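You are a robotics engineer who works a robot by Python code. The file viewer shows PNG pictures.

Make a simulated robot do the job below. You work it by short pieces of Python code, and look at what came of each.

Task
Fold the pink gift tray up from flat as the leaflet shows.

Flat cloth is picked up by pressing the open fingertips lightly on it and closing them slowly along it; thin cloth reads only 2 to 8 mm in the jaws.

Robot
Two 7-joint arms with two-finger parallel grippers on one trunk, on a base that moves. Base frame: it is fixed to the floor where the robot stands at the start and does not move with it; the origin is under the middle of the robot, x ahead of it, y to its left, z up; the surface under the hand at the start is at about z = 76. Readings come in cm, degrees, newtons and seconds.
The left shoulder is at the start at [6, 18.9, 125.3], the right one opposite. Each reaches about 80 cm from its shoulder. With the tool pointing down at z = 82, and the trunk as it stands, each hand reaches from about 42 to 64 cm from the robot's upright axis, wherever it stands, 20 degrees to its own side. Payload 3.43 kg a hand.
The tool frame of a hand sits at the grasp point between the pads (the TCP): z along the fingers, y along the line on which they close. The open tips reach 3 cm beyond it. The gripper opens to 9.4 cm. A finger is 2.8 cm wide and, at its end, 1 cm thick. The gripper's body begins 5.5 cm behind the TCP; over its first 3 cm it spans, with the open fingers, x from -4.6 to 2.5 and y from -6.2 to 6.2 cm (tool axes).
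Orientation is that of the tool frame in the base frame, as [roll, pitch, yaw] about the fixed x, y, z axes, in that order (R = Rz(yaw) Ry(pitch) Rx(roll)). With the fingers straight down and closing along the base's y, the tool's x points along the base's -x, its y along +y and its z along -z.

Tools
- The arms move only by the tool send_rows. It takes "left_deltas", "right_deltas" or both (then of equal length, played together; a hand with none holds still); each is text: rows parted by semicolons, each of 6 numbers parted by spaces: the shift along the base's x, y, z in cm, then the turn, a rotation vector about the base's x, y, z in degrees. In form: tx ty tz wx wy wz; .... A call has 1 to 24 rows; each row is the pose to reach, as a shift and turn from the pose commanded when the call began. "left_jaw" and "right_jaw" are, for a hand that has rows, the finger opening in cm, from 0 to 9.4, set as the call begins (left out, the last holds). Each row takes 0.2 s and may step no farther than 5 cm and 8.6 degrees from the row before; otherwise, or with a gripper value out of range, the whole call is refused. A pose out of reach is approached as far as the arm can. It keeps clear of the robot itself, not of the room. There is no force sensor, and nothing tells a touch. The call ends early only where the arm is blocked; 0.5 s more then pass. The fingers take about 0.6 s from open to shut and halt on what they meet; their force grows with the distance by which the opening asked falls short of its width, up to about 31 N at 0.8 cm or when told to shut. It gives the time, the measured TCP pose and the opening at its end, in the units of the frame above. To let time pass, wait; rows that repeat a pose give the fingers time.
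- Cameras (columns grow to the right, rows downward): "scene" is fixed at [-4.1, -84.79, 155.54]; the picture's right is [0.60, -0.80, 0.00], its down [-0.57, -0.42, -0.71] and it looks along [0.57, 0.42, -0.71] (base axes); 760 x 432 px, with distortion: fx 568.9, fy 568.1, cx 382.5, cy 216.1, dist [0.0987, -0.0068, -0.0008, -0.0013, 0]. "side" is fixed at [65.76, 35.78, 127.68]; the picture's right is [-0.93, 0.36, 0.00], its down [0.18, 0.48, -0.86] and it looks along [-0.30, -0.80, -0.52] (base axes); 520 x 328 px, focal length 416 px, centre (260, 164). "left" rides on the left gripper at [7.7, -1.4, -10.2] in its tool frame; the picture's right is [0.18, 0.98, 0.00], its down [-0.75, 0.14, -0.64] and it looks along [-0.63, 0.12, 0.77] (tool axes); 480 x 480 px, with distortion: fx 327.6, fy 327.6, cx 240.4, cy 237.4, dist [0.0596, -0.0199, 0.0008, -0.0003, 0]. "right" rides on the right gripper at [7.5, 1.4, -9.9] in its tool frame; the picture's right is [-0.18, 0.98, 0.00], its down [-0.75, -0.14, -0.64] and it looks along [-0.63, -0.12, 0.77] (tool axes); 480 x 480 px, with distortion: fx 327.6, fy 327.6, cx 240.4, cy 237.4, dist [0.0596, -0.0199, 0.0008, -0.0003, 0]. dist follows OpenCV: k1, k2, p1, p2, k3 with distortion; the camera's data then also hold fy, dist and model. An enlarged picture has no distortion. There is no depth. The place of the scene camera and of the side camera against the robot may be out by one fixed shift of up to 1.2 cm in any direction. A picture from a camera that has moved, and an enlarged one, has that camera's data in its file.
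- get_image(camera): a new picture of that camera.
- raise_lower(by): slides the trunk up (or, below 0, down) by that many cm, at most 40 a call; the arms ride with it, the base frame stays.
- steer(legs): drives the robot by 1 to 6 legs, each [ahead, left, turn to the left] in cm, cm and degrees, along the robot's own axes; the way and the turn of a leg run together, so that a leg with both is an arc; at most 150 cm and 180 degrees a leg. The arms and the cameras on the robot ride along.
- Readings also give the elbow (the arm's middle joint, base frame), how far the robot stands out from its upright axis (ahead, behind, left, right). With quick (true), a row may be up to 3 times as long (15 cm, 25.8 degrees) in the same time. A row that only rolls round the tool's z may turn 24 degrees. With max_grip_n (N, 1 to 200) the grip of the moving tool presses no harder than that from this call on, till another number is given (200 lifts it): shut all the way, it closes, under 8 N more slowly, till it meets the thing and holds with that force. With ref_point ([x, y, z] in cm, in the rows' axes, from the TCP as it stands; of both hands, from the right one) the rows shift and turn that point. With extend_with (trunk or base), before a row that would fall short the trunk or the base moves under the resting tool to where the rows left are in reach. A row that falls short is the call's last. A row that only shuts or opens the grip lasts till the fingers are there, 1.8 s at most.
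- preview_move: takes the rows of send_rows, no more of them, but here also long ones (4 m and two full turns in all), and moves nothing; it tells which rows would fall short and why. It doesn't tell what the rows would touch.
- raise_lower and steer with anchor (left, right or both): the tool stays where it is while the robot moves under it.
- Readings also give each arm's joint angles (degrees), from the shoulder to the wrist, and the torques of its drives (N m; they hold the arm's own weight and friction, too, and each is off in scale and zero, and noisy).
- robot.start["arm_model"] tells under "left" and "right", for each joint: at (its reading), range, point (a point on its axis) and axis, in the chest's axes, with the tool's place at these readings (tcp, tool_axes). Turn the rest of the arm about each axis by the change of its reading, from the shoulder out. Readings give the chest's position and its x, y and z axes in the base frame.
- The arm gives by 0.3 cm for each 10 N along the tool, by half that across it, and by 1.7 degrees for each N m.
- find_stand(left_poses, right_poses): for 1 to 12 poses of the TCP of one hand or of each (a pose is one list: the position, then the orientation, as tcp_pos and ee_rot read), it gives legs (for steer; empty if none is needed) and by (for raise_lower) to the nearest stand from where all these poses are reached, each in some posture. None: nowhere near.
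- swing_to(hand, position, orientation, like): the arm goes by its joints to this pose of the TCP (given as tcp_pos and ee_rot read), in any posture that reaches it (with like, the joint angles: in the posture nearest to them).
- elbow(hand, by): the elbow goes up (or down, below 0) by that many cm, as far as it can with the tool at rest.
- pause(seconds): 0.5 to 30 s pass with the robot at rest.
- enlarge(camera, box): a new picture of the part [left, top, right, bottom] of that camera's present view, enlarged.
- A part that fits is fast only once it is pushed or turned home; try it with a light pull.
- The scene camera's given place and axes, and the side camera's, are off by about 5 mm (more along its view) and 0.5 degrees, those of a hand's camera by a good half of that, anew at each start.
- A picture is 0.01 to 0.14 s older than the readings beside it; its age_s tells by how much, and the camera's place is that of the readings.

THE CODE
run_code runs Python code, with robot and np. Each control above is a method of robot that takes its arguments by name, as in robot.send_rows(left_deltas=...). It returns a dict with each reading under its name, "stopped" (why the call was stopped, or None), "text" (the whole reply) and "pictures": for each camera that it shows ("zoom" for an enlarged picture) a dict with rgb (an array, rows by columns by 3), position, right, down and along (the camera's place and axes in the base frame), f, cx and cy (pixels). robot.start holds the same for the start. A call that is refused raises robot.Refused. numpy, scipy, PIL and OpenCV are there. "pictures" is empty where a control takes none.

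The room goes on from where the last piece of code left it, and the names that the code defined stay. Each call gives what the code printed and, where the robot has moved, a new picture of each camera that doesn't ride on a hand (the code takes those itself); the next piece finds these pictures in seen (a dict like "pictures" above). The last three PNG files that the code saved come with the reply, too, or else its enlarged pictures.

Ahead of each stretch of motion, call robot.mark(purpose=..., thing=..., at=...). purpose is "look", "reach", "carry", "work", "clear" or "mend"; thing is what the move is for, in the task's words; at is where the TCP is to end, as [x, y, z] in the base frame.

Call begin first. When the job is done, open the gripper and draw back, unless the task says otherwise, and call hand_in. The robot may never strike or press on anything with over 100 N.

Request:
begin()

```text
The code runs in /workdir/runs/start0.
time: 0.0
left_tcp_pos: [34.79, -4.64, 103.59]
left_ee_rot: [-179.9, -0.1, -180.0]
left_opening: 9.41
left_joint angles: [-39.1, 27.0, 23.7, 102.6, 0.1, 26.5, 39.1]
left_joint torques: [-0.3, -12.48, -7.06, -3.56, 0.0, -0.02, 0.03]
left_elbow: [22.78, 5.27, 146.72]
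right_tcp_pos: [25.54, -32.61, 108.43]
right_ee_rot: [179.9, -0.1, 180.0]
right_opening: 9.41
right_joint angles: [34.9, 3.1, 25.8, 131.9, 0.0, 19.2, -34.9]
right_joint torques: [-0.69, -5.27, -6.22, -2.4, 0.0, 0.04, -0.09]
right_elbow: [15.46, -25.49, 153.34]
trunk travel left (down, up): [-82.5, 16.5]
robot x, y, heading: [-0.07, 0.06, 0.1]
stands out: [40.2, 23.0, 28.0, 38.8]
chest position: [0.25, 0.01, 125.2]
chest axes: [[1.0, 0.0, -0.0009], [0.0, 1.0, 0.0011], [0.0009, -0.0011, 1.0]]
at 0 s; pictures: scene, side
```

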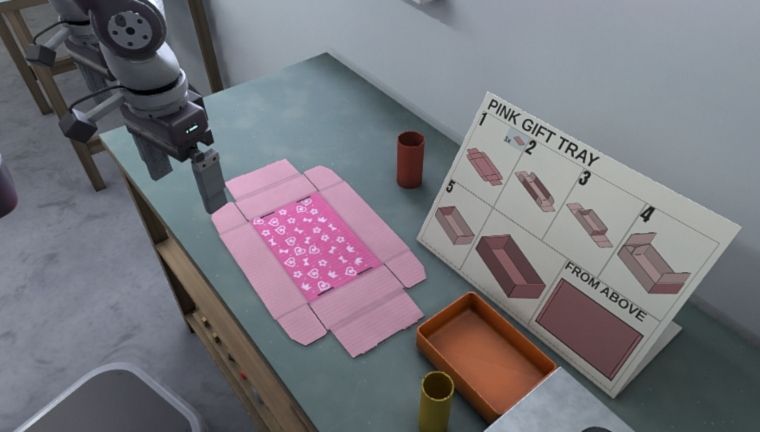

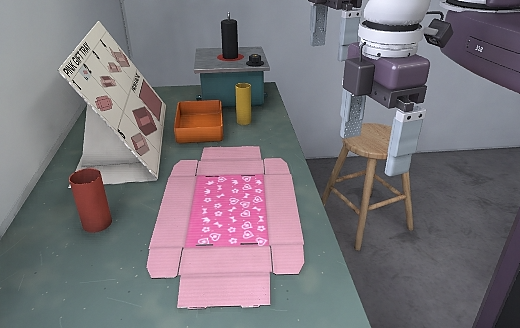

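```python
from PIL import Image
import cv2
print(robot.start.keys())
print(robot.start['arm_model'])
r=robot.enlarge(camera='scene',box=[410,85,750,400]); z=r['pictures']['zoom']; print(z.keys(), z['rgb'].shape); Image.fromarray(z['rgb']).save('leaf.png')
r=robot.enlarge(camera='scene',box=[195,145,445,370]); z1=r['pictures']['zoom']; Image.fromarray(z1['rgb']).save('blank_scene.png')
r=robot.enlarge(camera='side',box=[135,135,320,320]); z2=r['pictures']['zoom']; Image.fromarray(z2['rgb']).save('blank_side.png')
print({k:v for k,v in z1.items() if k!='rgb'})
print({k:v for k,v in z2.items() if k!='rgb'})
print(r['text'])
```

```text
dict_keys(['stopped', 'text', 'time', 'left_tcp_pos', 'left_ee_rot', 'left_opening', 'left_joint angles', 'left_joint torques', 'left_elbow', 'right_tcp_pos', 'right_ee_rot', 'right_opening', 'right_joint angles', 'right_joint torques', 'right_elbow', 'trunk travel left (down, up)', 'robot x, y, heading', 'stands out', 'chest position', 'chest axes', 'pictures', 'arm_model'])
{'left': {'at': [-39.14, 27.01, 23.69, 102.64, 0.05, 26.52, 39.08], 'range': [[-129.0, 129.0], [-18.0, 155.0], [-26.0, 95.0], [2.0, 147.0], [-164.0, 164.0], [-115.0, 55.0], [-172.0, 172.0]], 'point': [[5.89, 19.01, -9.98], [5.88, 19.02, 0.02], [11.46, 14.49, 14.18], [22.69, 5.35, 21.57], [28.11, 0.94, 15.4], [34.52, -4.29, -1.02], [34.54, -4.31, -8.02]], 'axis': [[-0.0009, 0.0011, 1.0], [0.6312, 0.7756, -0.0003], [0.6312, 0.7756, -0.0003], [0.6312, 0.7756, -0.0003], [-0.3488, 0.2842, 0.8931], [0.6306, 0.7761, -0.0007], [-0.0025, 0.0029, 1.0]], 'slides': [False, False, False, False, False, False, False], 'tcp': [34.57, -4.35, -21.52], 'tool_axes': [[-1.0, 0.0002, -0.0025], [0.0002, 1.0, -0.0029], [0.0025, -0.0029, -1.0]]}, 'right': {'at': [34.9, 3.11, 25.81, 131.91, -0.01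, 19.17, -34.89], 'range': [[-129.0, 129.0], [-18.0, 155.0], [-26.0, 95.0], [2.0, 147.0], [-164.0, 164.0], [-115.0, 55.0], [-172.0, 172.0]], 'point': [[5.89, -18.76, -9.93], [5.88, -18.74, 0.07], [6.57, -19.22, 15.92], [15.35, -25.33, 28.16], [20.37, -28.84, 21.13], [25.34, -32.32, 3.77], [25.35, -32.33, -3.23]], 'axis': [[0.0009, -0.0011, -1.0], [0.5721, 0.8202, -0.0004], [0.5721, 0.8202, -0.0004], [0.5721, 0.8202, -0.0004], [0.2703, -0.189, -0.944], [0.572, 0.8203, -0.0004], [0.001, -0.0012, -1.0]], 'slides': [False, False, False, False, False, False, False], 'tcp': [25.36, -32.34, -16.73], 'tool_axes': [[-1.0, -0.0001, -0.001], [-0.0001, 1.0, -0.0012], [0.001, -0.0012, -1.0]]}}
dict_keys(['position', 'right', 'down', 'along', 'f', 'cx', 'cy', 'age_s', 'rgb']) (434, 760, 3)
{'position': array([ -4.1 , -84.79, 155.54]), 'right': array([ 0.597 , -0.8023,  0.    ]), 'down': array([-0.5687, -0.4231, -0.7054]), 'along': array([ 0.5659,  0.4211, -0.7088]), 'f': 1102.7, 'cx': 498.9, 'cy': 137.5, 'age_s': 0.1}
{'position': array([ 65.76,  35.78, 127.68]), 'right': array([-0.9345,  0.3559,  0.    ]), 'down': array([ 0.1841,  0.4834, -0.8558]), 'along': array([-0.3046, -0.7998, -0.5173]), 'f': 736.7, 'cx': 317.6, 'cy': 51.4, 'age_s': 0.101}
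1.77 times; it has an f, cx and cy of its own
at 0 s; pictures: leaf.png, blank_scene.png, blank_side.png
```

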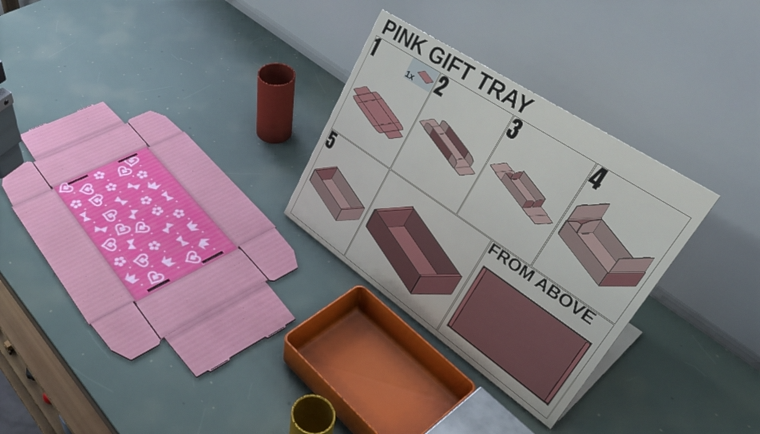

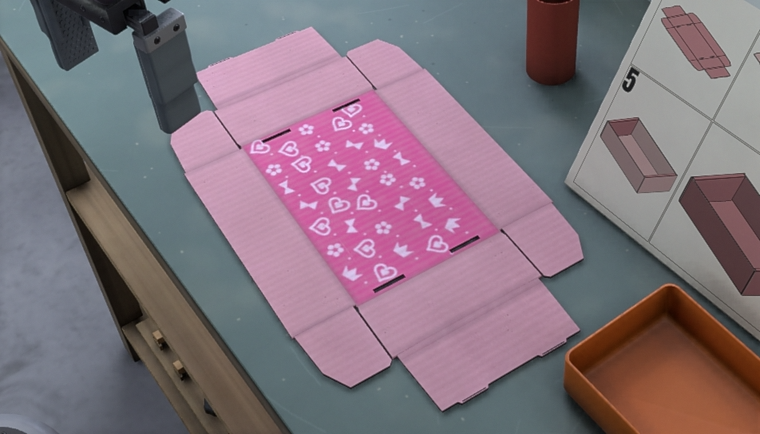

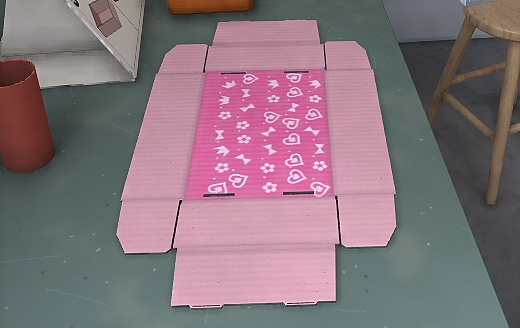

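```python
def zoom(cam,box,name=None):
    z=robot.enlarge(camera=cam,box=box)['pictures']['zoom']
    if name: Image.fromarray(z['rgb']).save(name)
    return z
zoom('scene',[455,125,575,215],'l1.png'); zoom('scene',[555,180,715,305],'l2.png'); zoom('scene',[425,190,565,310],'l3.png')
```

```text
at 0 s; pictures: l1.png, l2.png, l3.png
```

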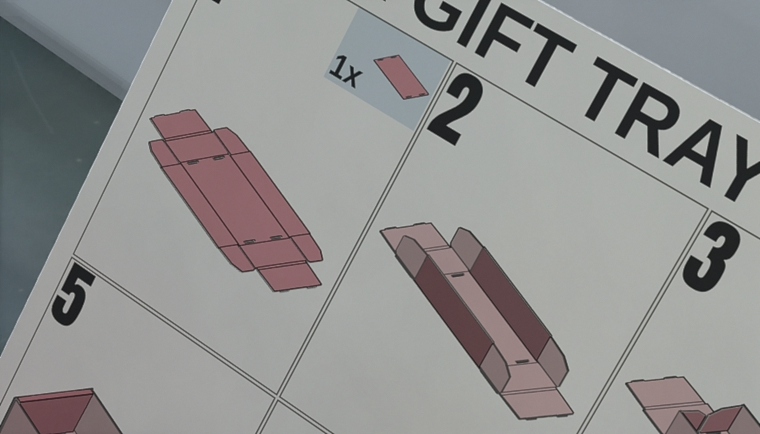

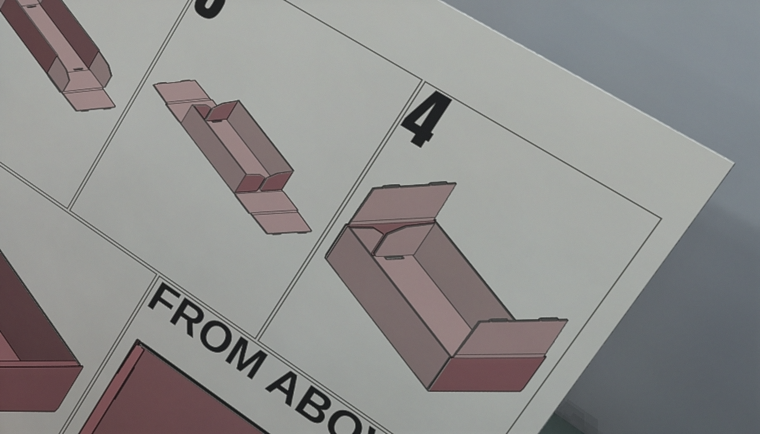

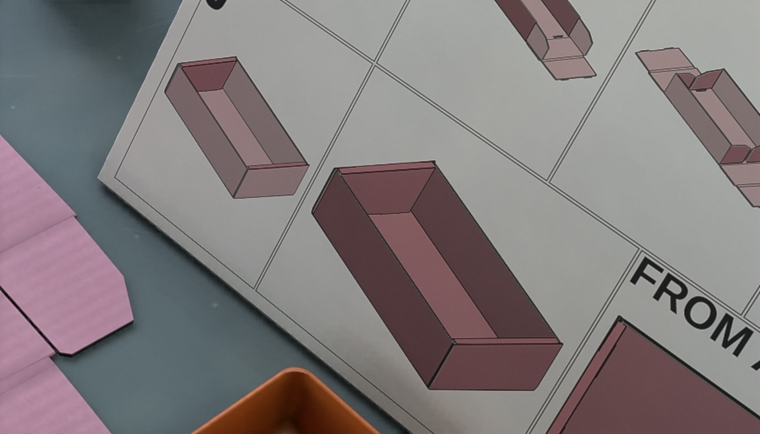

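```python
pl=robot.get_image(camera='left')['pictures']['left']; pr=robot.get_image(camera='right')['pictures']['right']
Image.fromarray(pl['rgb']).save('hl.png'); Image.fromarray(pr['rgb']).save('hr.png')
print({k:v for k,v in pl.items() if k!='rgb'})
print({k:v for k,v in pr.items() if k!='rgb'})
print({k:v for k,v in robot.start['pictures']['scene'].items() if k!='rgb'})
```

```text
{'position': array([ 27.16,  -6.06, 113.95]), 'right': array([-1.843e-01,  9.828e-01, -5.000e-04]), 'down': array([0.7536, 0.1416, 0.6419]), 'along': array([ 0.6309,  0.118 , -0.7668]), 'f': 327.6, 'cx': 240.4, 'cy': 237.4, 'fy': 327.6, 'dist': array([ 0.0596, -0.0199,  0.0008, -0.0003,  0.    ]), 'model': 'radial', 'age_s': 0.034}
{'position': array([ 18.21, -31.24, 118.36]), 'right': array([1.826e-01, 9.832e-01, 7.000e-04]), 'down': array([ 0.7552, -0.1407,  0.6403]), 'along': array([ 0.6297, -0.1164, -0.7682]), 'f': 327.6, 'cx': 240.4, 'cy': 237.4, 'fy': 327.6, 'dist': array([ 0.0596, -0.0199,  0.0008, -0.0003,  0.    ]), 'model': 'radial', 'age_s': 0.042}
{'position': array([ -4.1 , -84.79, 155.54]), 'right': array([ 0.597 , -0.8023,  0.    ]), 'down': array([-0.5687, -0.4231, -0.7054]), 'along': array([ 0.5659,  0.4211, -0.7088]), 'f': 568.9, 'cx': 382.5, 'cy': 216.1, 'fy': 568.1, 'dist': array([ 0.0987, -0.0068, -0.0008, -0.0013,  0.    ]), 'model': 'radial', 'age_s': 0.1}
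at 0 s; pictures: hl.png, hr.png
```

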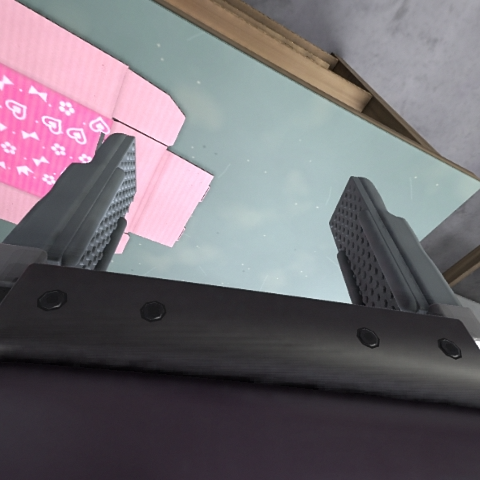

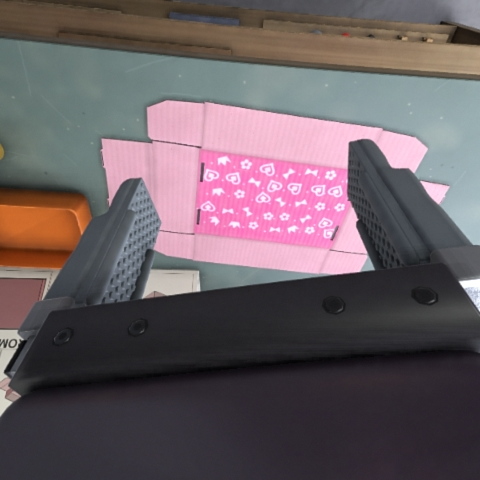

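```python
def ray(p,u,v):
    x=(u-p['cx'])/p['f']; y=(v-p['cy'])/p.get('fy',p['f'])
    if 'dist' in p and p['dist'] is not None:
        K=np.array([[p['f'],0,p['cx']],[0,p.get('fy',p['f']),p['cy']],[0,0,1.]])
        x,y=cv2.undistortPoints(np.array([[[u,v]]],float),K,np.array(p['dist'],float))[0,0]
    d=np.array(p['right'])*x+np.array(p['down'])*y+np.array(p['along'])
    return np.array(p['position'],float),d/np.linalg.norm(d)
def onz(p,u,v,z=76.):
    o,d=ray(p,u,v); return o+d*(z-o[2])/d[2]
def tri(*obs):
    A=np.zeros((3,3));b=np.zeros(3);R=[]
    for p,u,v in obs:
        o,d=ray(p,u,v);M=np.eye(3)-np.outer(d,d);A+=M;b+=M@o;R.append((o,M))
    X=np.linalg.solve(A,b)
    return X,[round(float(np.linalg.norm(M@(X-o))),2) for o,M in R]
def proj(p,X):
    X=np.atleast_2d(np.array(X,float))-np.array(p['position'])
    c=np.stack([X@np.array(p['right']),X@np.array(p['down']),X@np.array(p['along'])],1)
    x=c[:,0]/c[:,2];y=c[:,1]/c[:,2]
    if 'dist' in p and p['dist'] is not None:
        k1,k2,p1,p2,k3=p['dist'];r2=x*x+y*y;k=1+k1*r2+k2*r2**2+k3*r2**3
        x,y=x*k+2*p1*x*y+p2*(r2+2*x*x), y*k+p1*(r2+2*y*y)+2*p2*x*y
    return np.stack([x*p['f']+p['cx'],y*p.get('fy',p['f'])+p['cy']],1)
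np.set_printoptions(precision=2,suppress=True,linewidth=150)
sA=zoom('scene',[205,150,355,250],'a.png'); sB=zoom('scene',[270,245,440,365],'b.png'); dA=zoom('side',[140,220,315,315],'c.png')
```

```text
at 0 s; pictures: a.png, b.png, c.png
```

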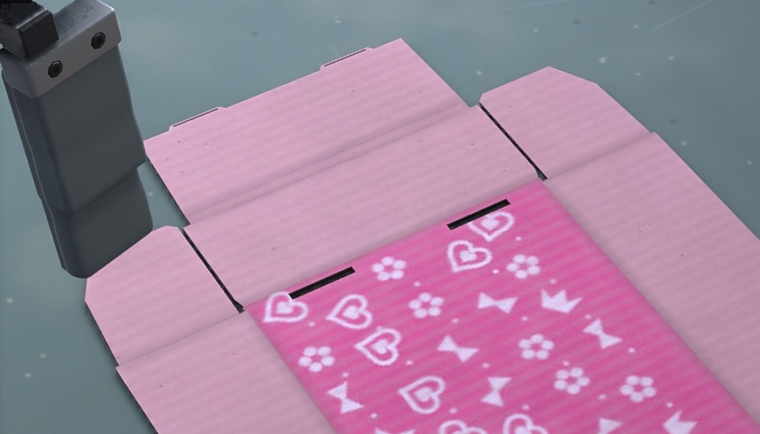

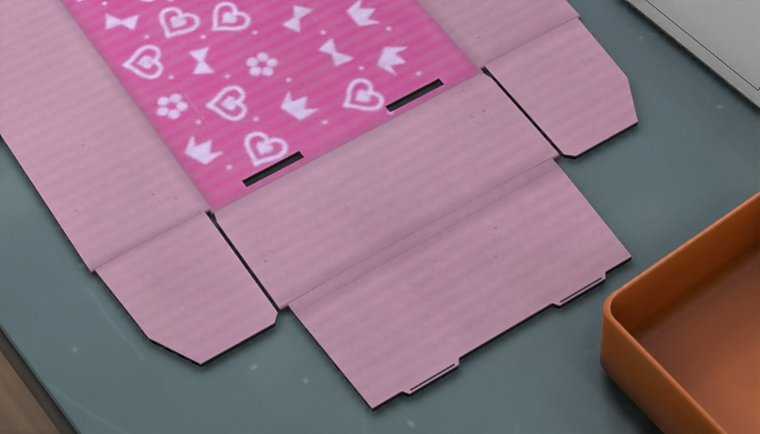

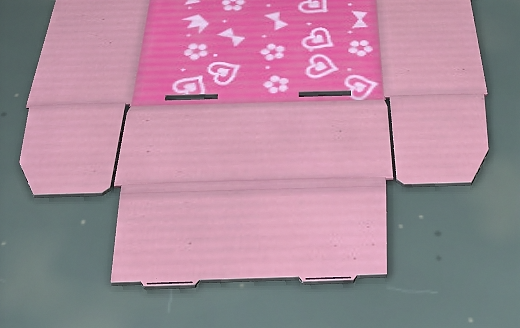

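```python
dB=zoom('side',[160,138,300,200],'a.png'); rA=zoom('right',[90,85,270,275],'b.png'); lA=zoom('left',[50,40,230,260],'c.png')
for z in (dB,rA,lA): print(z['rgb'].shape,z['f'])
```

```text
(328, 520, 3) 1543.4
(480, 480, 3) 835.2
(480, 480, 3) 725.7
at 0 s; pictures: a.png, b.png, c.png
```

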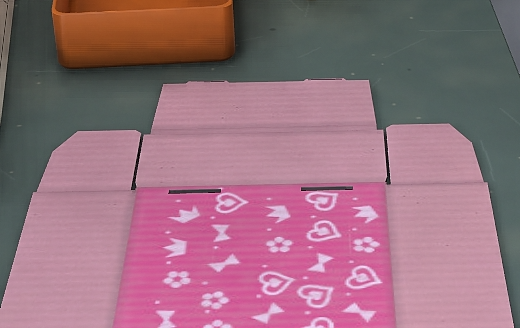

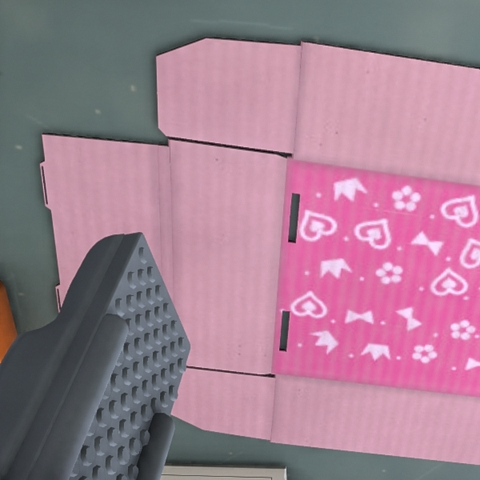

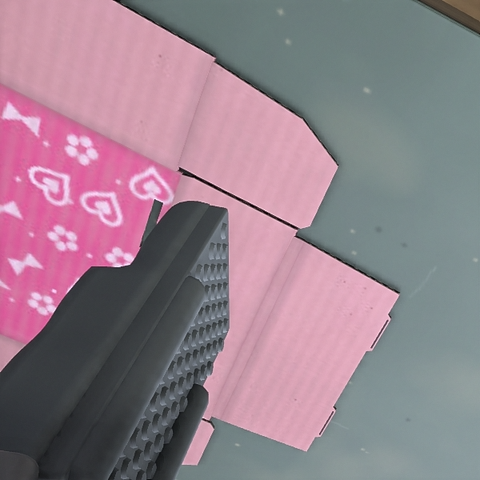

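```python
P={'fNL':[(sA,244,310),(dA,386,100),(lA,180,172)],
'fFL':[(sA,544,180),(dA,131,105)],
'fNR':[(sB,211,212),(dB,387,183),(rA,290,157)],
'fFR':[(sB,483,69),(dB,135,188),(rA,274,375)],
'wNL':[(sA,116,367),(dA,487,94),(lA,215,58)],
'wFL':[(sA,654,132),(dA,27,107)],
'wNR':[(sB,91,271),(dB,488,182),(rA,301,42)],
'wFR':[(sB,580,17),(dB,33,192),(rA,271,441)],
'iNL':[(sA,144,142),(dA,387,274),(lA,399,292)],
'iFL':[(sA,401,39),(dA,111,282),(lA,307,450)],
'iNR':[(sB,372,407),(dB,369,80),(rA,42,134)],
'iFR':[(sB,631,257),(dB,162,84)],
'eNL':[(sA,183,227),(dA,392,179),(lA,297,236)],
'eFL':[(sA,479,105),(dA,115,186)],
'eNR':[(sB,281,307),(dB,383,129),(rA,169,140)],
'eFR':[(sB,558,155),(dB,143,134)],
'earNL':[(sA,85,302),(dA,488,149),(lA,338,166)],
'earNR':[(sB,201,363),(dB,450,124),(rA,157,56)],
}
for k,o in P.items():
    X,e=tri(*o); print(k,X,e,[onz(*q,z=76.3)[:2] for q in o])
```

```text
fNL [ 43.46 -17.47  75.58] [0.54, 0.32, 0.6] [array([ 42.54, -17.85]), array([ 44.  , -16.34]), array([ 43.58, -17.76])]
fFL [ 58.16 -22.25  75.33] [0.31, 0.31] [array([ 57.06, -22.96]), array([ 58.55, -21.41])]
fNR [ 35.78 -39.93  75.79] [0.64, 0.12, 0.57] [array([ 34.85, -40.14]), array([ 36.2 , -39.11]), array([ 36.15, -40.06])]
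fFR [ 50.51 -44.94  75.73] [0.58, 0.23, 0.38] [array([ 49.47, -45.17]), array([ 50.91, -44.1 ]), array([ 50.52, -44.97])]
wNL [ 37.5  -15.57  75.66] [0.49, 0.24, 0.53] [array([ 36.74, -15.89]), array([ 38.04, -14.64]), array([ 37.7 , -15.82])]
wFL [ 64.09 -24.26  75.33] [0.39, 0.39] [array([ 62.81, -24.97]), array([ 64.44, -23.47])]
wNR [ 29.95 -37.79  75.84] [0.64, 0.09, 0.67] [array([ 29.1 , -37.96]), array([ 30.32, -36.99]), array([ 30.47, -37.99])]
wFR [ 56.43 -46.82  75.61] [0.61, 0.32, 0.33] [array([ 55.2 , -47.09]), array([ 56.85, -45.88]), array([ 56.21, -46.78])]
iNL [48.51 -5.17 75.48] [0.41, 0.27, 0.56] [array([47.62, -5.77]), array([48.86, -4.19]), array([48.47, -5.6 ])]
iFL [61.95 -9.76 75.54] [0.66, 0.37, 0.68] [array([ 60.66, -10.3 ]), array([62.26, -8.75]), array([ 61.87, -10.23])]
iNR [ 32.15 -52.55  75.87] [0.64, 0.14, 0.51] [array([ 31.28, -52.68]), array([ 32.55, -51.89]), array([ 32.53, -52.51])]
iFR [ 45.46 -57.22  75.57] [0.49, 0.49] [array([ 44.49, -57.35]), array([ 46.08, -56.43])]
eNL [ 45.71 -11.2   75.64] [0.65, 0.3, 0.76] [array([ 44.64, -11.66]), array([ 46.11, -10.23]), array([ 46.05, -11.61])]
eFL [ 60.4  -16.02  75.28] [0.31, 0.31] [array([ 59.24, -16.85]), array([ 60.76, -15.24])]
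eNR [ 33.67 -46.03  75.87] [0.62, 0.1, 0.53] [array([ 32.81, -46.19]), array([ 34.06, -45.33]), array([ 34.07, -46.08])]
eFR [ 48.31 -51.06  75.55] [0.48, 0.48] [array([ 47.3 , -51.27]), array([ 48.9, -50.3])]
earNL [ 40.35 -10.24  75.87] [1.38, 0.56, 1.56] [array([ 38.63, -11.74]), array([ 40.04, -10.42]), array([41.75, -9.69])]
earNR [ 29.34 -45.09  75.86] [0.63, 0.04, 0.61] [array([ 28.49, -45.26]), array([ 29.7 , -44.36]), array([ 29.82, -45.14])]
at 0 s; pictures: none, as the robot has not moved
```

```python
e1=zoom('side',[140,255,220,312],'a.png'); e2=zoom('side',[325,85,445,185],'b.png'); e3=zoom('scene',[280,300,400,368],'c.png')
```

```text
at 0 s; pictures: a.png, b.png, c.png
```

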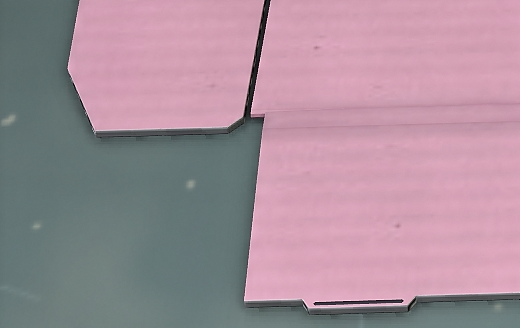

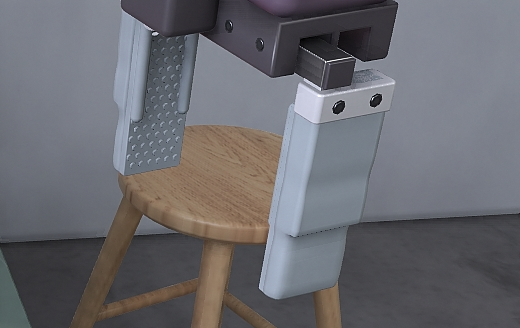

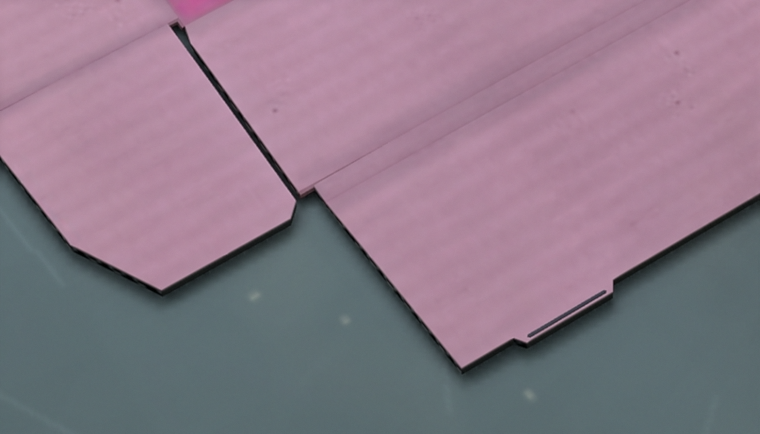

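```python
S0=robot.start['pictures']['scene']; D0=robot.start['pictures']['side']
print('edge scene',onz(S0,100,136,75.7),onz(S0,318,431,75.7), 'far corner',onz(S0,327,53,75.7))
print('edge side',onz(D0,276,83,75.7),onz(D0,371,327,75.7))
print('edge right',onz(pr,0,37,75.7),onz(pr,479,78,75.7))
print('red cup base',onz(S0,409,181,75.7),onz(D0,95,222,75.7), 'top',tri((S0,411,137),(D0,85,177)))
print('orange tray top corners',tri((S0,470,292),(D0,177,130)),tri((S0,417,330),(D0,223,127)))
print('orange others',onz(S0,558,368,81),onz(S0,492,418,81))
print('yellow',tri((S0,437,384),(D0,243,85)))
print('leaflet bottom',onz(S0,417,240,75.7),onz(S0,611,397,75.7),'top',tri((S0,488,92),(D0,60,69)),tri((S0,741,227),(D0,98,21)))
L=np.array(robot.start['left_tcp_pos'])
for sy in(-1,1):
  for sx in(-1,1):
    X=L+[1.4*sx,4.7*sy,-3]; print(sx,sy,proj(e2,X),proj(S0,X))
Image.fromarray(cv2.resize(S0['rgb'],None,fx=2,fy=2,interpolation=cv2.INTER_CUBIC)).save('a.png')
f1=zoom('scene',[120,110,260,220],'b.png')
Rr=np.array(robot.start['right_tcp_pos'])
for sy in(-1,1):
  for sx in(-1,1):
    X=Rr+[1.4*sx,4.7*sy,-3]; print('R',sx,sy,proj(f1,X),proj(D0,X))
f2=zoom('side',[300,0,400,60],'c.png')
```

```text
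edge scene [42.24 28.34 75.7 ] [ 19.49 -55.81  75.7 ] far corner [101.14  12.42  75.7 ]
edge side [  9.92 -94.79  75.7 ] [36.39  4.39 75.7 ]
edge right [ 20.21 -58.37  75.7 ] [34.24 -5.55 75.7 ]
red cup base [ 71.37 -35.6   75.7 ] [ 73.29 -35.54  75.7 ] top (array([ 72.74, -34.91,  86.32]), [0.26, 0.26])
orange tray top corners (array([ 51.28, -61.95,  79.51]), [0.24, 0.24]) (array([ 39.74, -59.14,  79.68]), [0.23, 0.23])
orange others [ 45.68 -79.34  81.  ] [ 33.32 -75.4   81.  ]
yellow (array([ 30.66, -68.35,  86.71]), [0.48, 0.48])
leaflet bottom [ 58.41 -46.45  75.7 ] [ 49.5  -87.03  75.7 ] top (array([ 73.63, -49.47, 101.98]), [0.43, 0.43]) (array([ 65.06, -90.57, 101.82]), [0.48, 0.48])
-1 -1 [[172.6  154.84]] [[141.43 124.69]]
1 -1 [[116.91 165.22]] [[156.23 116.52]]
-1 1 [[305.79 257.99]] [[103.87 103.66]]
1 1 [[244.2  271.59]] [[118.87  96.16]]
R -1 -1 [[460.27 393.44]] [[324.76  43.58]]
R 1 -1 [[526.61 344.68]] [[312.14  44.94]]
R -1 1 [[269.34 275.48]] [[349.74  56.66]]
R 1 1 [[336.19 231.65]] [[336.14  58.31]]
at 0 s; pictures: a.png, b.png, c.png
```

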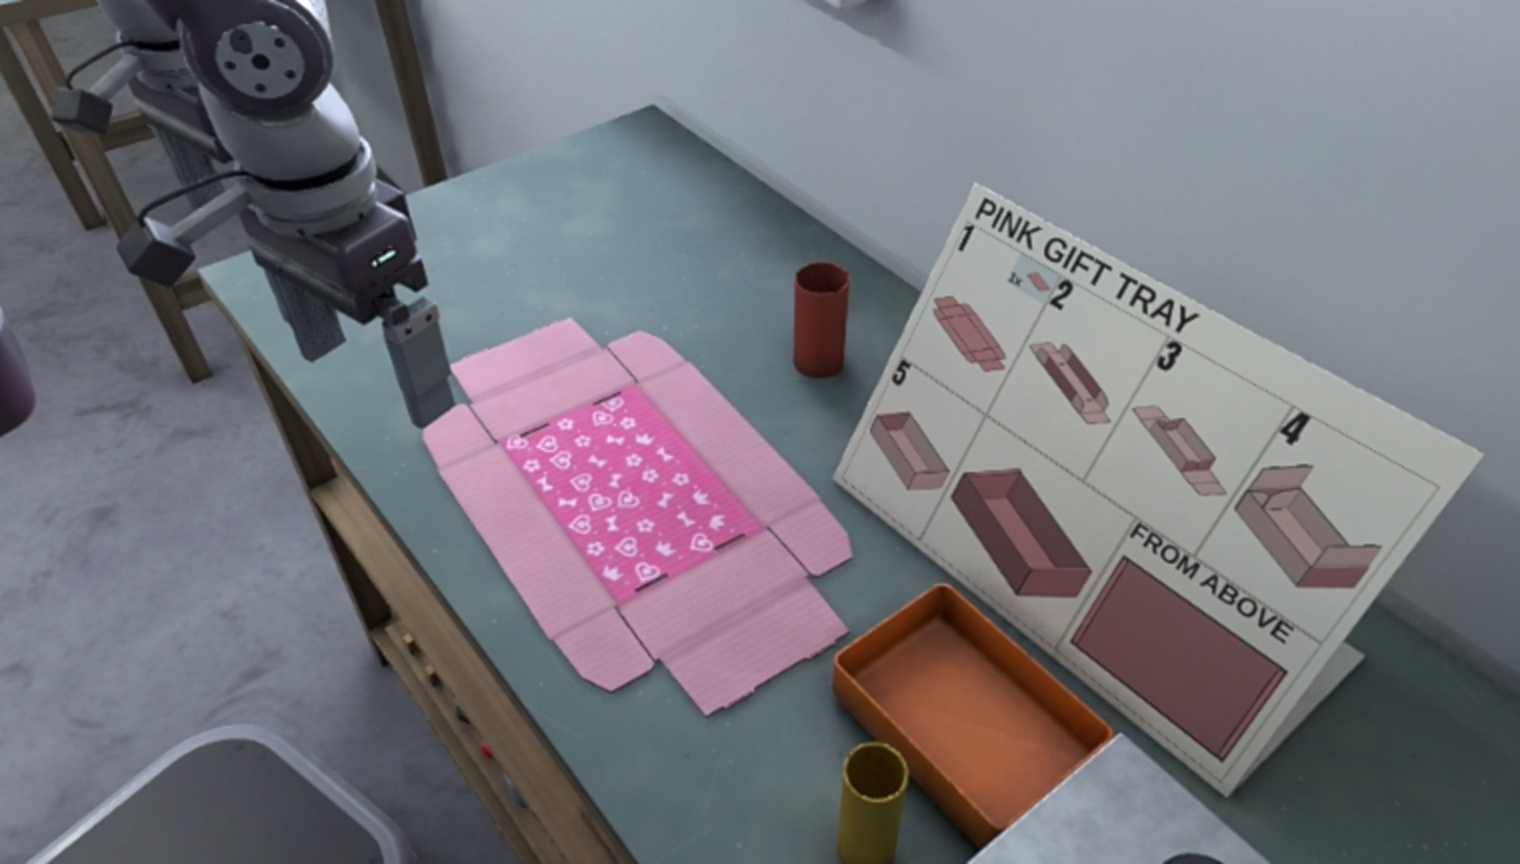

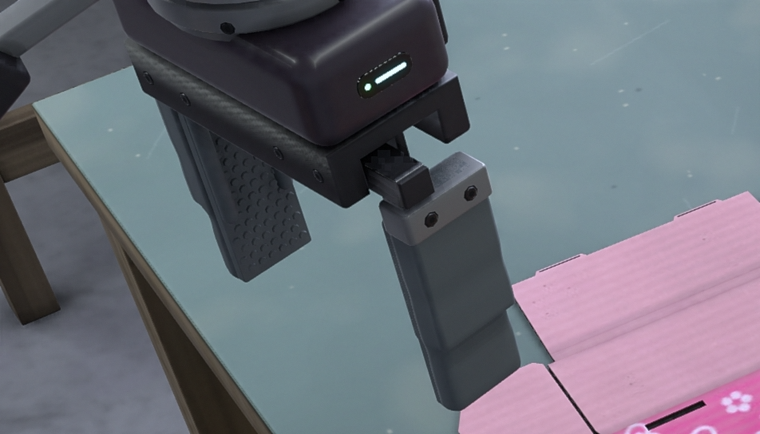

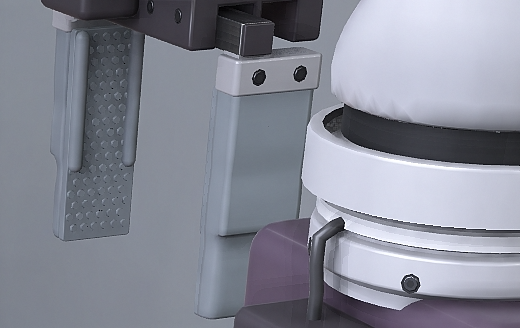

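```python
from scipy.optimize import least_squares
from scipy.spatial.transform import Rotation as Rot
def RPY(e): return Rot.from_euler('xyz',e,degrees=True).as_matrix()
def corr(p,c):
    # c: shift (3, camera axes) and rotvec deg (camera axes)
    A=np.stack([p['right'],p['down'],p['along']],1).astype(float)
    u,_,vt=np.linalg.svd(A);A=u@vt
    q=dict(p); q['position']=np.array(p['position'])+A@c[:3]
    B=A@Rot.from_rotvec(np.radians(c[3:])).as_matrix()
    q['right'],q['down'],q['along']=B[:,0],B[:,1],B[:,2]
    return q
camof={id(sA):0,id(sB):0,id(f1):0,id(dA):1,id(dB):1,id(e2):1,id(f2):1,id(lA):2,id(pl):2,id(rA):3,id(pr):3}
RL=RPY(robot.start['left_ee_rot']);RR=RPY(robot.start['right_ee_rot'])
def tipc(T,R,sx,sy,o=4.7): return T+R@np.array([1.4*sx,o*sy,3.0])
ctrl=[(e2,tipc(L,RL,-1,-1),125,175),(e2,tipc(L,RL,1,-1),181,165),
(f1,tipc(Rr,RR,1,1),246,281),(f1,tipc(Rr,RR,-1,1),311,239),
(f2,tipc(Rr,RR,-1,-1),64,240),(f2,tipc(Rr,RR,1,-1),129,234),
(pl,tipc(L,RL,1,-1),135,137),(pl,tipc(L,RL,1,1),351,177),(pr,tipc(Rr,RR,1,-1),142,178),(pr,tipc(Rr,RR,1,1),349,141)]
for p,X,u,v in ctrl: print(proj(p,X)[0],(u,v))
def model(k,g):
    a,b,H,E,I,ai,ae,bw=g
    su=-1 if k[-2]=='N' else 1; sv=1 if k[-1]=='L' else -1
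    t=k[:-2]
    return {'f':(su*a,sv*b),'w':(su*(a+H),sv*bw),'i':(su*ai,sv*(b+I)),'e':(su*ae,sv*(b+E))}[t]
def res(x):
    C=x[:24].reshape(4,6);cx,cy,yaw,z=x[24:28];g=x[28:36]
    U=np.array([np.cos(np.radians(yaw)),np.sin(np.radians(yaw)),0]);V=np.array([-U[1],U[0],0])
    r=[]
    for k,o in P.items():
        if k.startswith('ear'): continue
        u,v=model(k,g);X=np.array([cx,cy,z])+u*U+v*V
        for p,pu,pv in o:
            q=corr(p,C[camof[id(p)]]); r+=list((proj(q,X)[0]-[pu,pv])/(2.5 if k[0] in 'fe' else 1.5))
    for p,X,pu,pv in ctrl:
        q=corr(p,C[camof[id(p)]]); d=np.linalg.norm(X-q['position']); r+=list((proj(q,X)[0]-[pu,pv])/max(1.5,0.08*p['f']/d))
    r+=list((C[:2]/[.8,.8,1,.5,.5,.5]).ravel())+list((C[2:]/[.3,.3,.4,.3,.3,.3]).ravel())
    return np.array(r)
x0=np.r_[np.zeros(24),47.1,-31.2,-18.7,76,7.7,11.8,6.2,6.5,13,7.1,7.7,11.8]
s=least_squares(res,x0);print(s.cost,len(s.fun));print(s.x[:24].reshape(4,6));print(s.x[24:]);print(np.sqrt(np.diag(np.linalg.inv(s.jac.T@s.jac)))[24:])
CAL=dict(zip(['scene','side','left','right'],s.x[:24].reshape(4,6)))
for z in (25,30,35,40): print(z,onz(corr(S0,CAL['scene']),120,365,z),onz(corr(S0,CAL['scene']),205,428,z),onz(corr(S0,CAL['scene']),16,430,z))
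print(robot.find_stand(left_poses=[[50,-27,79,180,0,180],[55,-8,79,180,0,180]],right_poses=[[56,-34,79,180,0,-109],[38,-28,79,180,0,-109],[40,-52,79,180,0,161]])['text'])
```

```text
[116.97 165.03] (125, 175)
[172.66 154.55] (181, 165)
[269.02 275.26] (246, 281)
[335.93 231.54] (311, 239)
[ 63.34 233.94] (64, 240)
[128.96 226.72] (129, 234)
[135.35 133.05] (135, 137)
[348.3  170.45] (351, 177)
[127.95 169.5 ] (142, 178)
[349.02 130.93] (349, 141)
19.808812088201947 130
[[ 1.06  0.29 -0.4   0.33 -0.08  0.1 ]
 [-0.35 -0.64  1.19 -0.02  0.23  0.35]
 [-0.04 -0.27  0.1  -0.13 -0.   -0.15]
 [-0.25 -0.18 -0.9  -0.03 -0.24  0.08]]
[ 46.97 -31.74 -19.2   76.1    7.77  11.97   6.19   6.55  13.22   7.07   7.76  11.86]
[0.12 0.11 0.13 0.17 0.06 0.07 0.06 0.08 0.08 0.04 0.06 0.06]
25 [19.1 14.1 25. ] [ 20.49 -15.93  25.  ] [-4.03 18.5  25.  ]
30 [18.22 10.27 30.  ] [ 19.56 -18.61  30.  ] [-4.02 14.5  30.  ]
35 [17.34  6.44 35.  ] [ 18.63 -21.29  35.  ] [-4.02 10.5  35.  ]
40 [16.46  2.61 40.  ] [ 17.69 -23.97  40.  ] [-4.01  6.5  40.  ]
legs: [[7.5, 0.0, 0.0], [0.0, 0.0, -15.0]]
by: -20.0
at 0 s; pictures: scene, side
```

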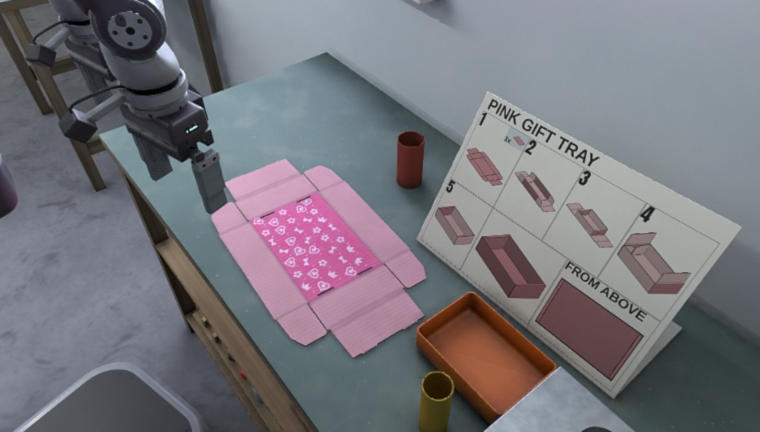

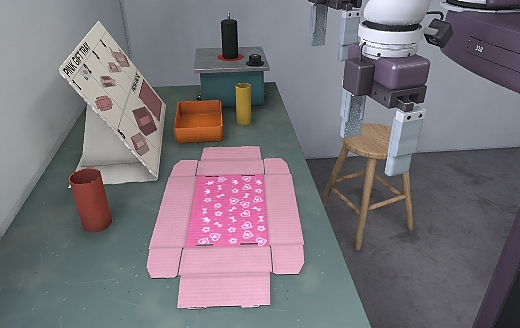

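```python
AM=robot.start['arm_model']
def fk(hand,q,pts=False):
    m=AM[hand];R=np.eye(3);t=np.zeros(3);Pn=[]
    for i in range(7):
        a=np.array(m['axis'][i]);a=a/np.linalg.norm(a);p=np.array(m['point'][i])
        Pn.append(R@p+t)
        Ri=Rot.from_rotvec(a*np.radians(q[i]-m['at'][i])).as_matrix()
        t=t+R@(p-Ri@p);R=R@Ri
    X=R@np.array(m['tcp'])+t;Rt=R@np.array(m['tool_axes']).T
    return (X,Rt,Pn) if pts else (X,Rt)
def ik(hand,X,Rt,q0,w=0.002):
    rg=np.array(AM[hand]['range'],float);q0=np.clip(np.array(q0,float),rg[:,0]+2.1,rg[:,1]-2.1)
    def f(q):
        x,r=fk(hand,q);return np.r_[x-X,np.degrees(Rot.from_matrix(r@Rt.T).as_rotvec())*0.3,w*(q-q0)]
    s=least_squares(f,q0,bounds=(rg[:,0]+2,rg[:,1]-2),max_nfev=60)
    return s.x,np.linalg.norm(s.fun[:6])
def Rz(a): return Rot.from_euler('z',a,degrees=True).as_matrix()
def Rx(a): return Rot.from_euler('x',a,degrees=True).as_matrix()
def Ry(a): return Rot.from_euler('y',a,degrees=True).as_matrix()
DOWN=np.diag([-1.,1,-1])
keys={'right':[('nearwall',[-9.3,-3,3],Rz(90)@DOWN),('nearwall2',[-1,-3,7.5],Rz(90)@DOWN),('farwall',[9.3,-3,3],Rz(90)@DOWN),('earN',[-10,-16.5,4],Rz(90)@DOWN),('earF',[10,-16.5,4],Rz(90)@DOWN),
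 ('flap',[0,-26,3],DOWN),('flapup',[0,-12,14],DOWN),('pinch',[0,-11.5,5],DOWN),('hold',[0,-4.5,3.5],Rx(25)@Rz(90)@DOWN)],
'left':[('hold',[0,4.5,3.5],Rx(-25)@Rz(-90)@DOWN),('earN',[-10,16.5,4],Rz(-90)@DOWN),('earF',[10,16.5,4],Rz(-90)@DOWN),('flap',[0,26,3],DOWN),('flapup',[0,12,14],DOWN),('pinch',[0,11.5,5],DOWN)]}
for dist,dz in((48,0),(48,-8),(50,-8),(48,-14),(52,-14)):
    print('---',dist,dz)
    for h in keys:
        out=[]
        for n,X,Rt in keys[h]:
            Xc=np.array(X)+[dist-0.25,0,75.8-125.2-dz]
            q,e=ik(h,Xc,Rt,[-15,40,25,90,0,25,0]);out.append('%s e%.1f %s'%(n,e,np.round(q).astype(int).tolist()))
        print(h,*out,sep='\n   ')
```

```text
--- 48 0
right
   nearwall e0.0 [-26, 67, 32, 75, 0, 6, -65]
   nearwall2 e0.0 [-21, 68, 22, 68, 0, 22, -69]
   farwall e0.1 [-17, 113, -12, 26, 0, 53, -73]
   earN e0.0 [-4, 58, 42, 80, -43, 0, -43]
   earF e0.0 [-3, 96, 2, 39, 0, 43, -88]
   flap e0.0 [10, 75, 22, 65, 0, 18, -10]
   flapup e0.0 [-9, 54, 25, 79, 0, 22, 9]
   pinch e0.0 [-10, 71, 23, 68, 0, 18, 10]
   hold e0.0 [-8, 85, 6, 74, -114, -27, 35]
left
   hold e0.0 [-8, 85, 6, 74, -114, -27, 35]
   earN e0.0 [-4, 58, 42, 80, -43, 0, -43]
   earF e0.0 [-3, 96, 2, 39, 0, 43, -87]
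   flap e0.0 [10, 75, 22, 65, 0, 18, -9]
   flapup e0.0 [-9, 54, 25, 79, 0, 22, 10]
   pinch e0.0 [-10, 71, 23, 68, 0, 19, 10]
--- 48 -8
right
   nearwall e0.0 [-26, 51, 33, 87, 0, 9, -65]
   nearwall2 e0.0 [-21, 54, 23, 78, 0, 25, -69]
   farwall e0.0 [-17, 84, 5, 45, 0, 46, -73]
   earN e0.0 [-4, 51, 27, 102, -43, 0, -43]
   earF e0.0 [-3, 77, 9, 53, 0, 41, -88]
   flap e0.0 [10, 60, 24, 76, 0, 20, -10]
   flapup e0.0 [-9, 42, 23, 86, 0, 28, 9]
   pinch e0.0 [-10, 56, 25, 78, 0, 21, 10]
   hold e0.0 [-8, 70, 7, 86, -116, -28, 37]
left
   hold e0.0 [-8, 70, 7, 86, -116, -28, 38]
   earN e0.0 [-4, 50, 27, 102, -43, 0, -43]
   earF e0.0 [-3, 77, 9, 53, 0, 41, -87]
   flap e0.0 [9, 60, 24, 76, 0, 20, -9]
   flapup e0.0 [-10, 42, 23, 86, 0, 28, 10]
   pinch e0.0 [-10, 56, 24, 78, 0, 21, 10]
--- 50 -8
right
   nearwall e0.0 [-25, 53, 30, 84, 0, 12, -66]
   nearwall2 e0.0 [-20, 57, 20, 74, 0, 29, -70]
   farwall e0.0 [-17, 94, -5, 38, 0, 53, -74]
   earN e0.0 [-4, 47, 35, 92, 0, 6, -86]
   earF e0.0 [-2, 83, 5, 45, 0, 47, -88]
   flap e0.0 [9, 63, 22, 71, 0, 24, -9]
   flapup e0.0 [-9, 46, 21, 82, 0, 32, 9]
   pinch e0.0 [-9, 59, 22, 74, 0, 25, 9]
   hold e0.0 [-7, 72, 6, 81, -123, -30, 45]
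left
   hold e0.0 [-8, 72, 6, 81, -123, -30, 45]
   earN e0.0 [-4, 48, 33, 94, -1, 5, -85]
   earF e0.0 [-3, 83, 5, 45, 0, 47, -87]
   flap e0.0 [9, 63, 22, 72, 0, 24, -9]
   flapup e0.0 [-9, 46, 21, 82, 0, 32, 9]
   pinch e0.0 [-10, 59, 22, 74, 0, 25, 10]
--- 48 -14
right
   nearwall e0.0 [-26, 41, 31, 94, 0, 13, -64]
   nearwall2 e0.0 [-21, 45, 22, 83, 0, 30, -69]
   farwall e0.0 [-17, 73, 8, 53, 0, 47, -73]
   earN e0.0 [-4, 34, 35, 103, 0, 7, -86]
   earF e0.0 [-2, 67, 11, 59, 0, 43, -88]
   flap e0.0 [10, 50, 24, 82, 0, 24, -10]
   flapup e0.0 [-9, 35, 21, 90, 0, 35, 9]
   pinch e0.0 [-10, 47, 24, 84, 0, 26, 10]
   hold e0.0 [-8, 60, 7, 93, -121, -29, 43]
left
   hold e0.0 [-8, 60, 7, 93, -121, -29, 44]
   earN e0.0 [-5, 35, 34, 104, -1, 7, -85]
   earF e0.0 [-3, 67, 11, 59, 0, 43, -87]
   flap e0.0 [9, 50, 24, 82, 0, 24, -9]
   flapup e0.0 [-10, 35, 21, 90, 0, 35, 10]
   pinch e0.0 [-10, 47, 24, 84, 0, 26, 10]
--- 52 -14
right
   nearwall e0.0 [-23, 46, 27, 88, 0, 19, -67]
   nearwall2 e0.0 [-19, 52, 17, 74, 0, 37, -71]
   farwall e0.7 [-16, 89, -12, 48, 0, 53, -74]
   earN e0.0 [-4, 39, 31, 96, 0, 14, -87]
   earF e0.1 [-2, 85, -11, 53, 0, 53, -88]
   flap e0.0 [9, 56, 19, 73, 0, 31, -9]
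   flapup e0.0 [-8, 42, 17, 80, 0, 41, 8]
   pinch e0.0 [-9, 53, 19, 75, 0, 33, 9]
   hold e0.0 [-7, 50, 40, 56, 42, 39, -117]
left
   hold e0.0 [-7, 50, 40, 56, 42, 39, -116]
   earN e0.0 [-4, 39, 31, 96, 0, 14, -86]
   earF e0.1 [-3, 85, -11, 53, 0, 53, -87]
   flap e0.0 [9, 56, 19, 73, 0, 31, -9]
   flapup e0.0 [-9, 42, 17, 80, 0, 41, 9]
   pinch e0.0 [-9, 53, 19, 75, 0, 33, 9]
at 0 s; pictures: none, as the robot has not moved
```

```python
Sc=corr(S0,CAL['scene']);Dc=corr(D0,CAL['side']);prc=corr(pr,CAL['right'])
print('stool feet',onz(Dc,358,248,0),onz(Dc,412,228,0),onz(Dc,322,205,0))
E=np.array([onz(Sc,100,136,75.8),onz(Sc,318,431,75.8),onz(Dc,276,83,75.8),onz(Dc,371,327,75.8),onz(prc,0,37,75.8),onz(prc,479,78,75.8)]);print(E)
k=np.polyfit(E[:,1],E[:,0],1);print(k,np.degrees(np.arctan(k[0])))
for p in([0,0],[1.2,-15.9]): print((k[0]*p[1]+k[1]-p[0])*np.cos(np.arctan(k[0])))
print('cabinet foot',onz(Sc,191,333,0), 'handle',tri((Sc,243,375),(prc,431,38)))
print('tray',tri((Sc,470,292),(Dc,177,130)),tri((Sc,417,330),(Dc,223,127)))
print('leaflet',onz(Sc,417,240,75.8),onz(Sc,611,397,75.8))
```

```text
stool feet [-24.79 -79.22   0.  ] [-56.01 -81.65  -0.  ] [ -25.17 -113.17    0.  ]
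[[ 43.19  28.62  75.8 ]
 [ 20.06 -56.47  75.8 ]
 [  9.32 -95.27  75.8 ]
 [ 36.32   3.3   75.8 ]
 [ 19.39 -58.94  75.8 ]
 [ 33.75  -5.57  75.8 ]]
[ 0.27 35.38] 15.25073222754622
34.13514665135159
28.79501354372623
cabinet foot [43.07 25.18  0.  ] handle (array([  96.09,  106.11, -186.83]), [2.0, 2.0])
tray (array([ 51.11, -62.68,  80.07]), [0.21, 0.21]) (array([ 39.7 , -59.82,  80.15]), [0.22, 0.22])
leaflet [ 59.22 -47.01  75.8 ] [ 50.1  -87.78  75.8 ]
at 0 s; pictures: none, as the robot has not moved
```

```python
robot.mark(purpose='reach',thing='pink gift tray blank (stand square in front of it)',at=[33,-32,95.6])
r=robot.steer(legs=[[4.0,-15.6,-19.3]]);print(r['text'])
if not r['stopped']:
    r=robot.raise_lower(by=-8);print(r['text'])
last=r
pl=robot.get_image(camera='left')['pictures']['left']; pr=robot.get_image(camera='right')['pictures']['right']
Image.fromarray(np.hstack([pl['rgb'],pr['rgb']])).save('h.png')
```

```text
time: 2.1
left_tcp_pos: [32.72, -31.61, 103.58]
left_ee_rot: [-180.0, -0.1, 161.0]
left_opening: 9.41
left_joint angles: [-39.1, 27.1, 23.6, 102.6, 0.1, 26.7, 39.0]
left_joint torques: [0.0, -13.26, -6.62, -3.44, 0.1, -0.09, -0.04]
left_elbow: [24.67, -18.42, 146.83]
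right_tcp_pos: [14.93, -55.07, 108.43]
right_ee_rot: [-180.0, -0.1, 161.0]
right_opening: 9.41
right_joint angles: [34.8, 3.1, 25.8, 131.9, 0.0, 19.3, -34.9]
right_joint torques: [-0.59, -5.48, -6.13, -2.38, -0.05, 0.0, -0.08]
right_elbow: [7.61, -44.87, 153.47]
trunk travel left (down, up): [-82.5, 16.5]
robot x, y, heading: [0.81, -16.03, -18.8]
stands out: [40.3, 25.8, 28.0, 38.7]
chest position: [1.5, -16.01, 125.12]
chest axes: [[0.9455, -0.3256, -0.0009], [0.3256, 0.9455, 0.0008], [0.0006, -0.0011, 1.0]]
time: 3.6
left_tcp_pos: [32.74, -31.67, 95.74]
left_ee_rot: [-180.0, -0.1, 161.0]
left_opening: 9.41
left_joint angles: [-39.2, 26.8, 24.3, 102.0, 0.0, 26.8, 39.2]
left_joint torques: [0.35, -12.03, -6.7, -3.94, 0.0, -0.12, 0.01]
left_elbow: [24.76, -18.64, 138.93]
right_tcp_pos: [15.03, -55.12, 100.4]
right_ee_rot: [-180.0, -0.1, 161.0]
right_opening: 9.41
right_joint angles: [34.9, 3.3, 25.5, 131.9, 0.0, 19.3, -34.9]
right_joint torques: [-0.62, -4.8, -6.11, -2.73, -0.01, -0.02, -0.1]
right_elbow: [7.78, -44.91, 145.57]
trunk travel left (down, up): [-74.5, 24.5]
robot x, y, heading: [0.81, -16.02, -18.8]
stands out: [40.2, 25.8, 28.0, 38.8]
chest position: [1.43, -16.23, 117.33]
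chest axes: [[0.9455, -0.3255, -0.0007], [0.3255, 0.9455, 0.001], [0.0003, -0.0012, 1.0]]
at 4 s; pictures: scene, side, h.png
```

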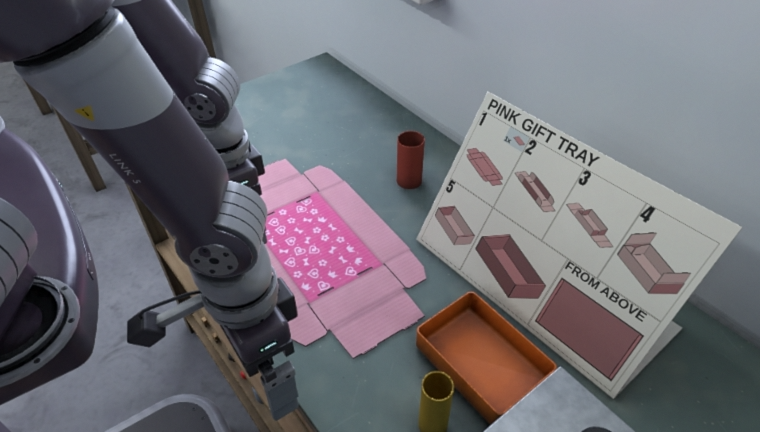

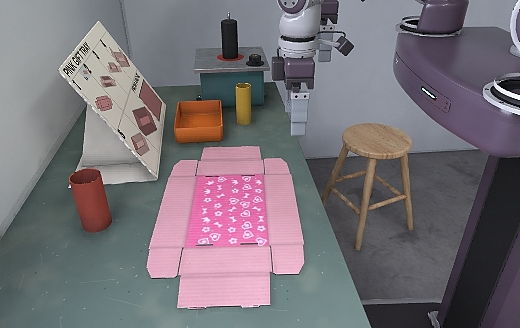

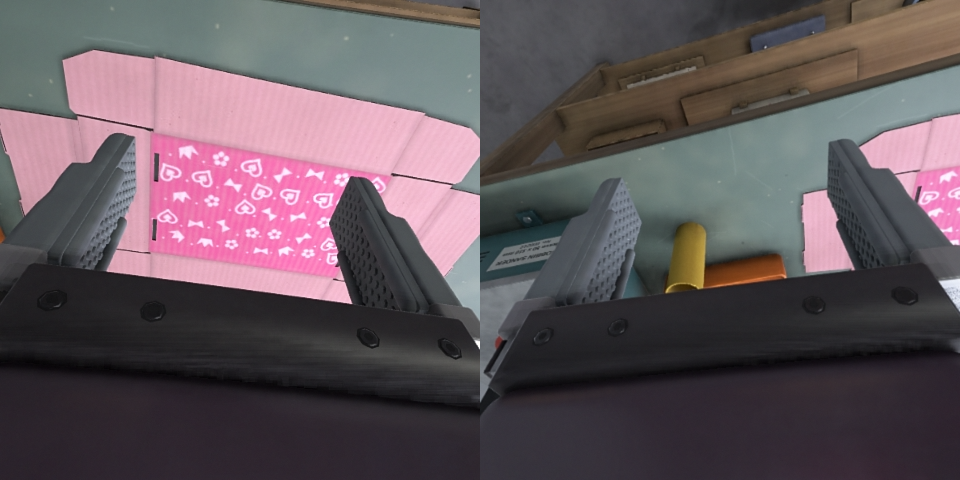

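```python
from scipy.spatial.transform import Slerp
BOX={'c':np.array([46.97,-31.74,75.8]),'yaw':-19.2}
a_,b_,H_,E_,I_=7.77,11.95,6.19,6.55,13.22
def B2W(p): return BOX['c']+np.array(p,float)@Rz(BOX['yaw']).T
def W2B(p): return (np.array(p,float)-BOX['c'])@Rz(BOX['yaw'])
def cz(cam,box,name=None):
    z=corr(robot.enlarge(camera=cam,box=box)['pictures']['zoom'],CAL[cam])
    if name: Image.fromarray(z['rgb']).save(name)
    return z
def cimg(cam): return corr(robot.get_image(camera=cam)['pictures'][cam],CAL[cam])
def overlay(p,pts,name=None,sc=1,col=(0,255,0)):
    im=cv2.resize(p['rgb'],None,fx=sc,fy=sc,interpolation=cv2.INTER_CUBIC).copy()
    for q in proj(p,pts):
        if np.all(np.abs(q)<5000): cv2.drawMarker(im,(int(round((q[0]+.5)*sc-.5)),int(round((q[1]+.5)*sc-.5))),col,cv2.MARKER_CROSS,9,1)
    if name: Image.fromarray(im).save(name)
    return im
flat=np.array([[su*u,sv*v,0.3] for su in(-1,1) for sv in(-1,1) for u,v in((a_,b_),(a_+H_,11.86),(7.07,b_+I_),(a_,b_+E_))])
lB=robot.enlarge(camera='left',box=[50,30,230,210])['pictures']['zoom']; lC=robot.enlarge(camera='left',box=[340,90,480,230])['pictures']['zoom']; rB=robot.enlarge(camera='right',box=[310,100,480,290])['pictures']['zoom']
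overlay(corr(lB,CAL['left']),B2W(flat),'a.png',2);overlay(corr(lC,CAL['left']),B2W(flat),'b.png',2);overlay(corr(rB,CAL['right']),B2W(flat),'c.png',2);
```

```text
at 4 s; pictures: a.png, b.png, c.png
```

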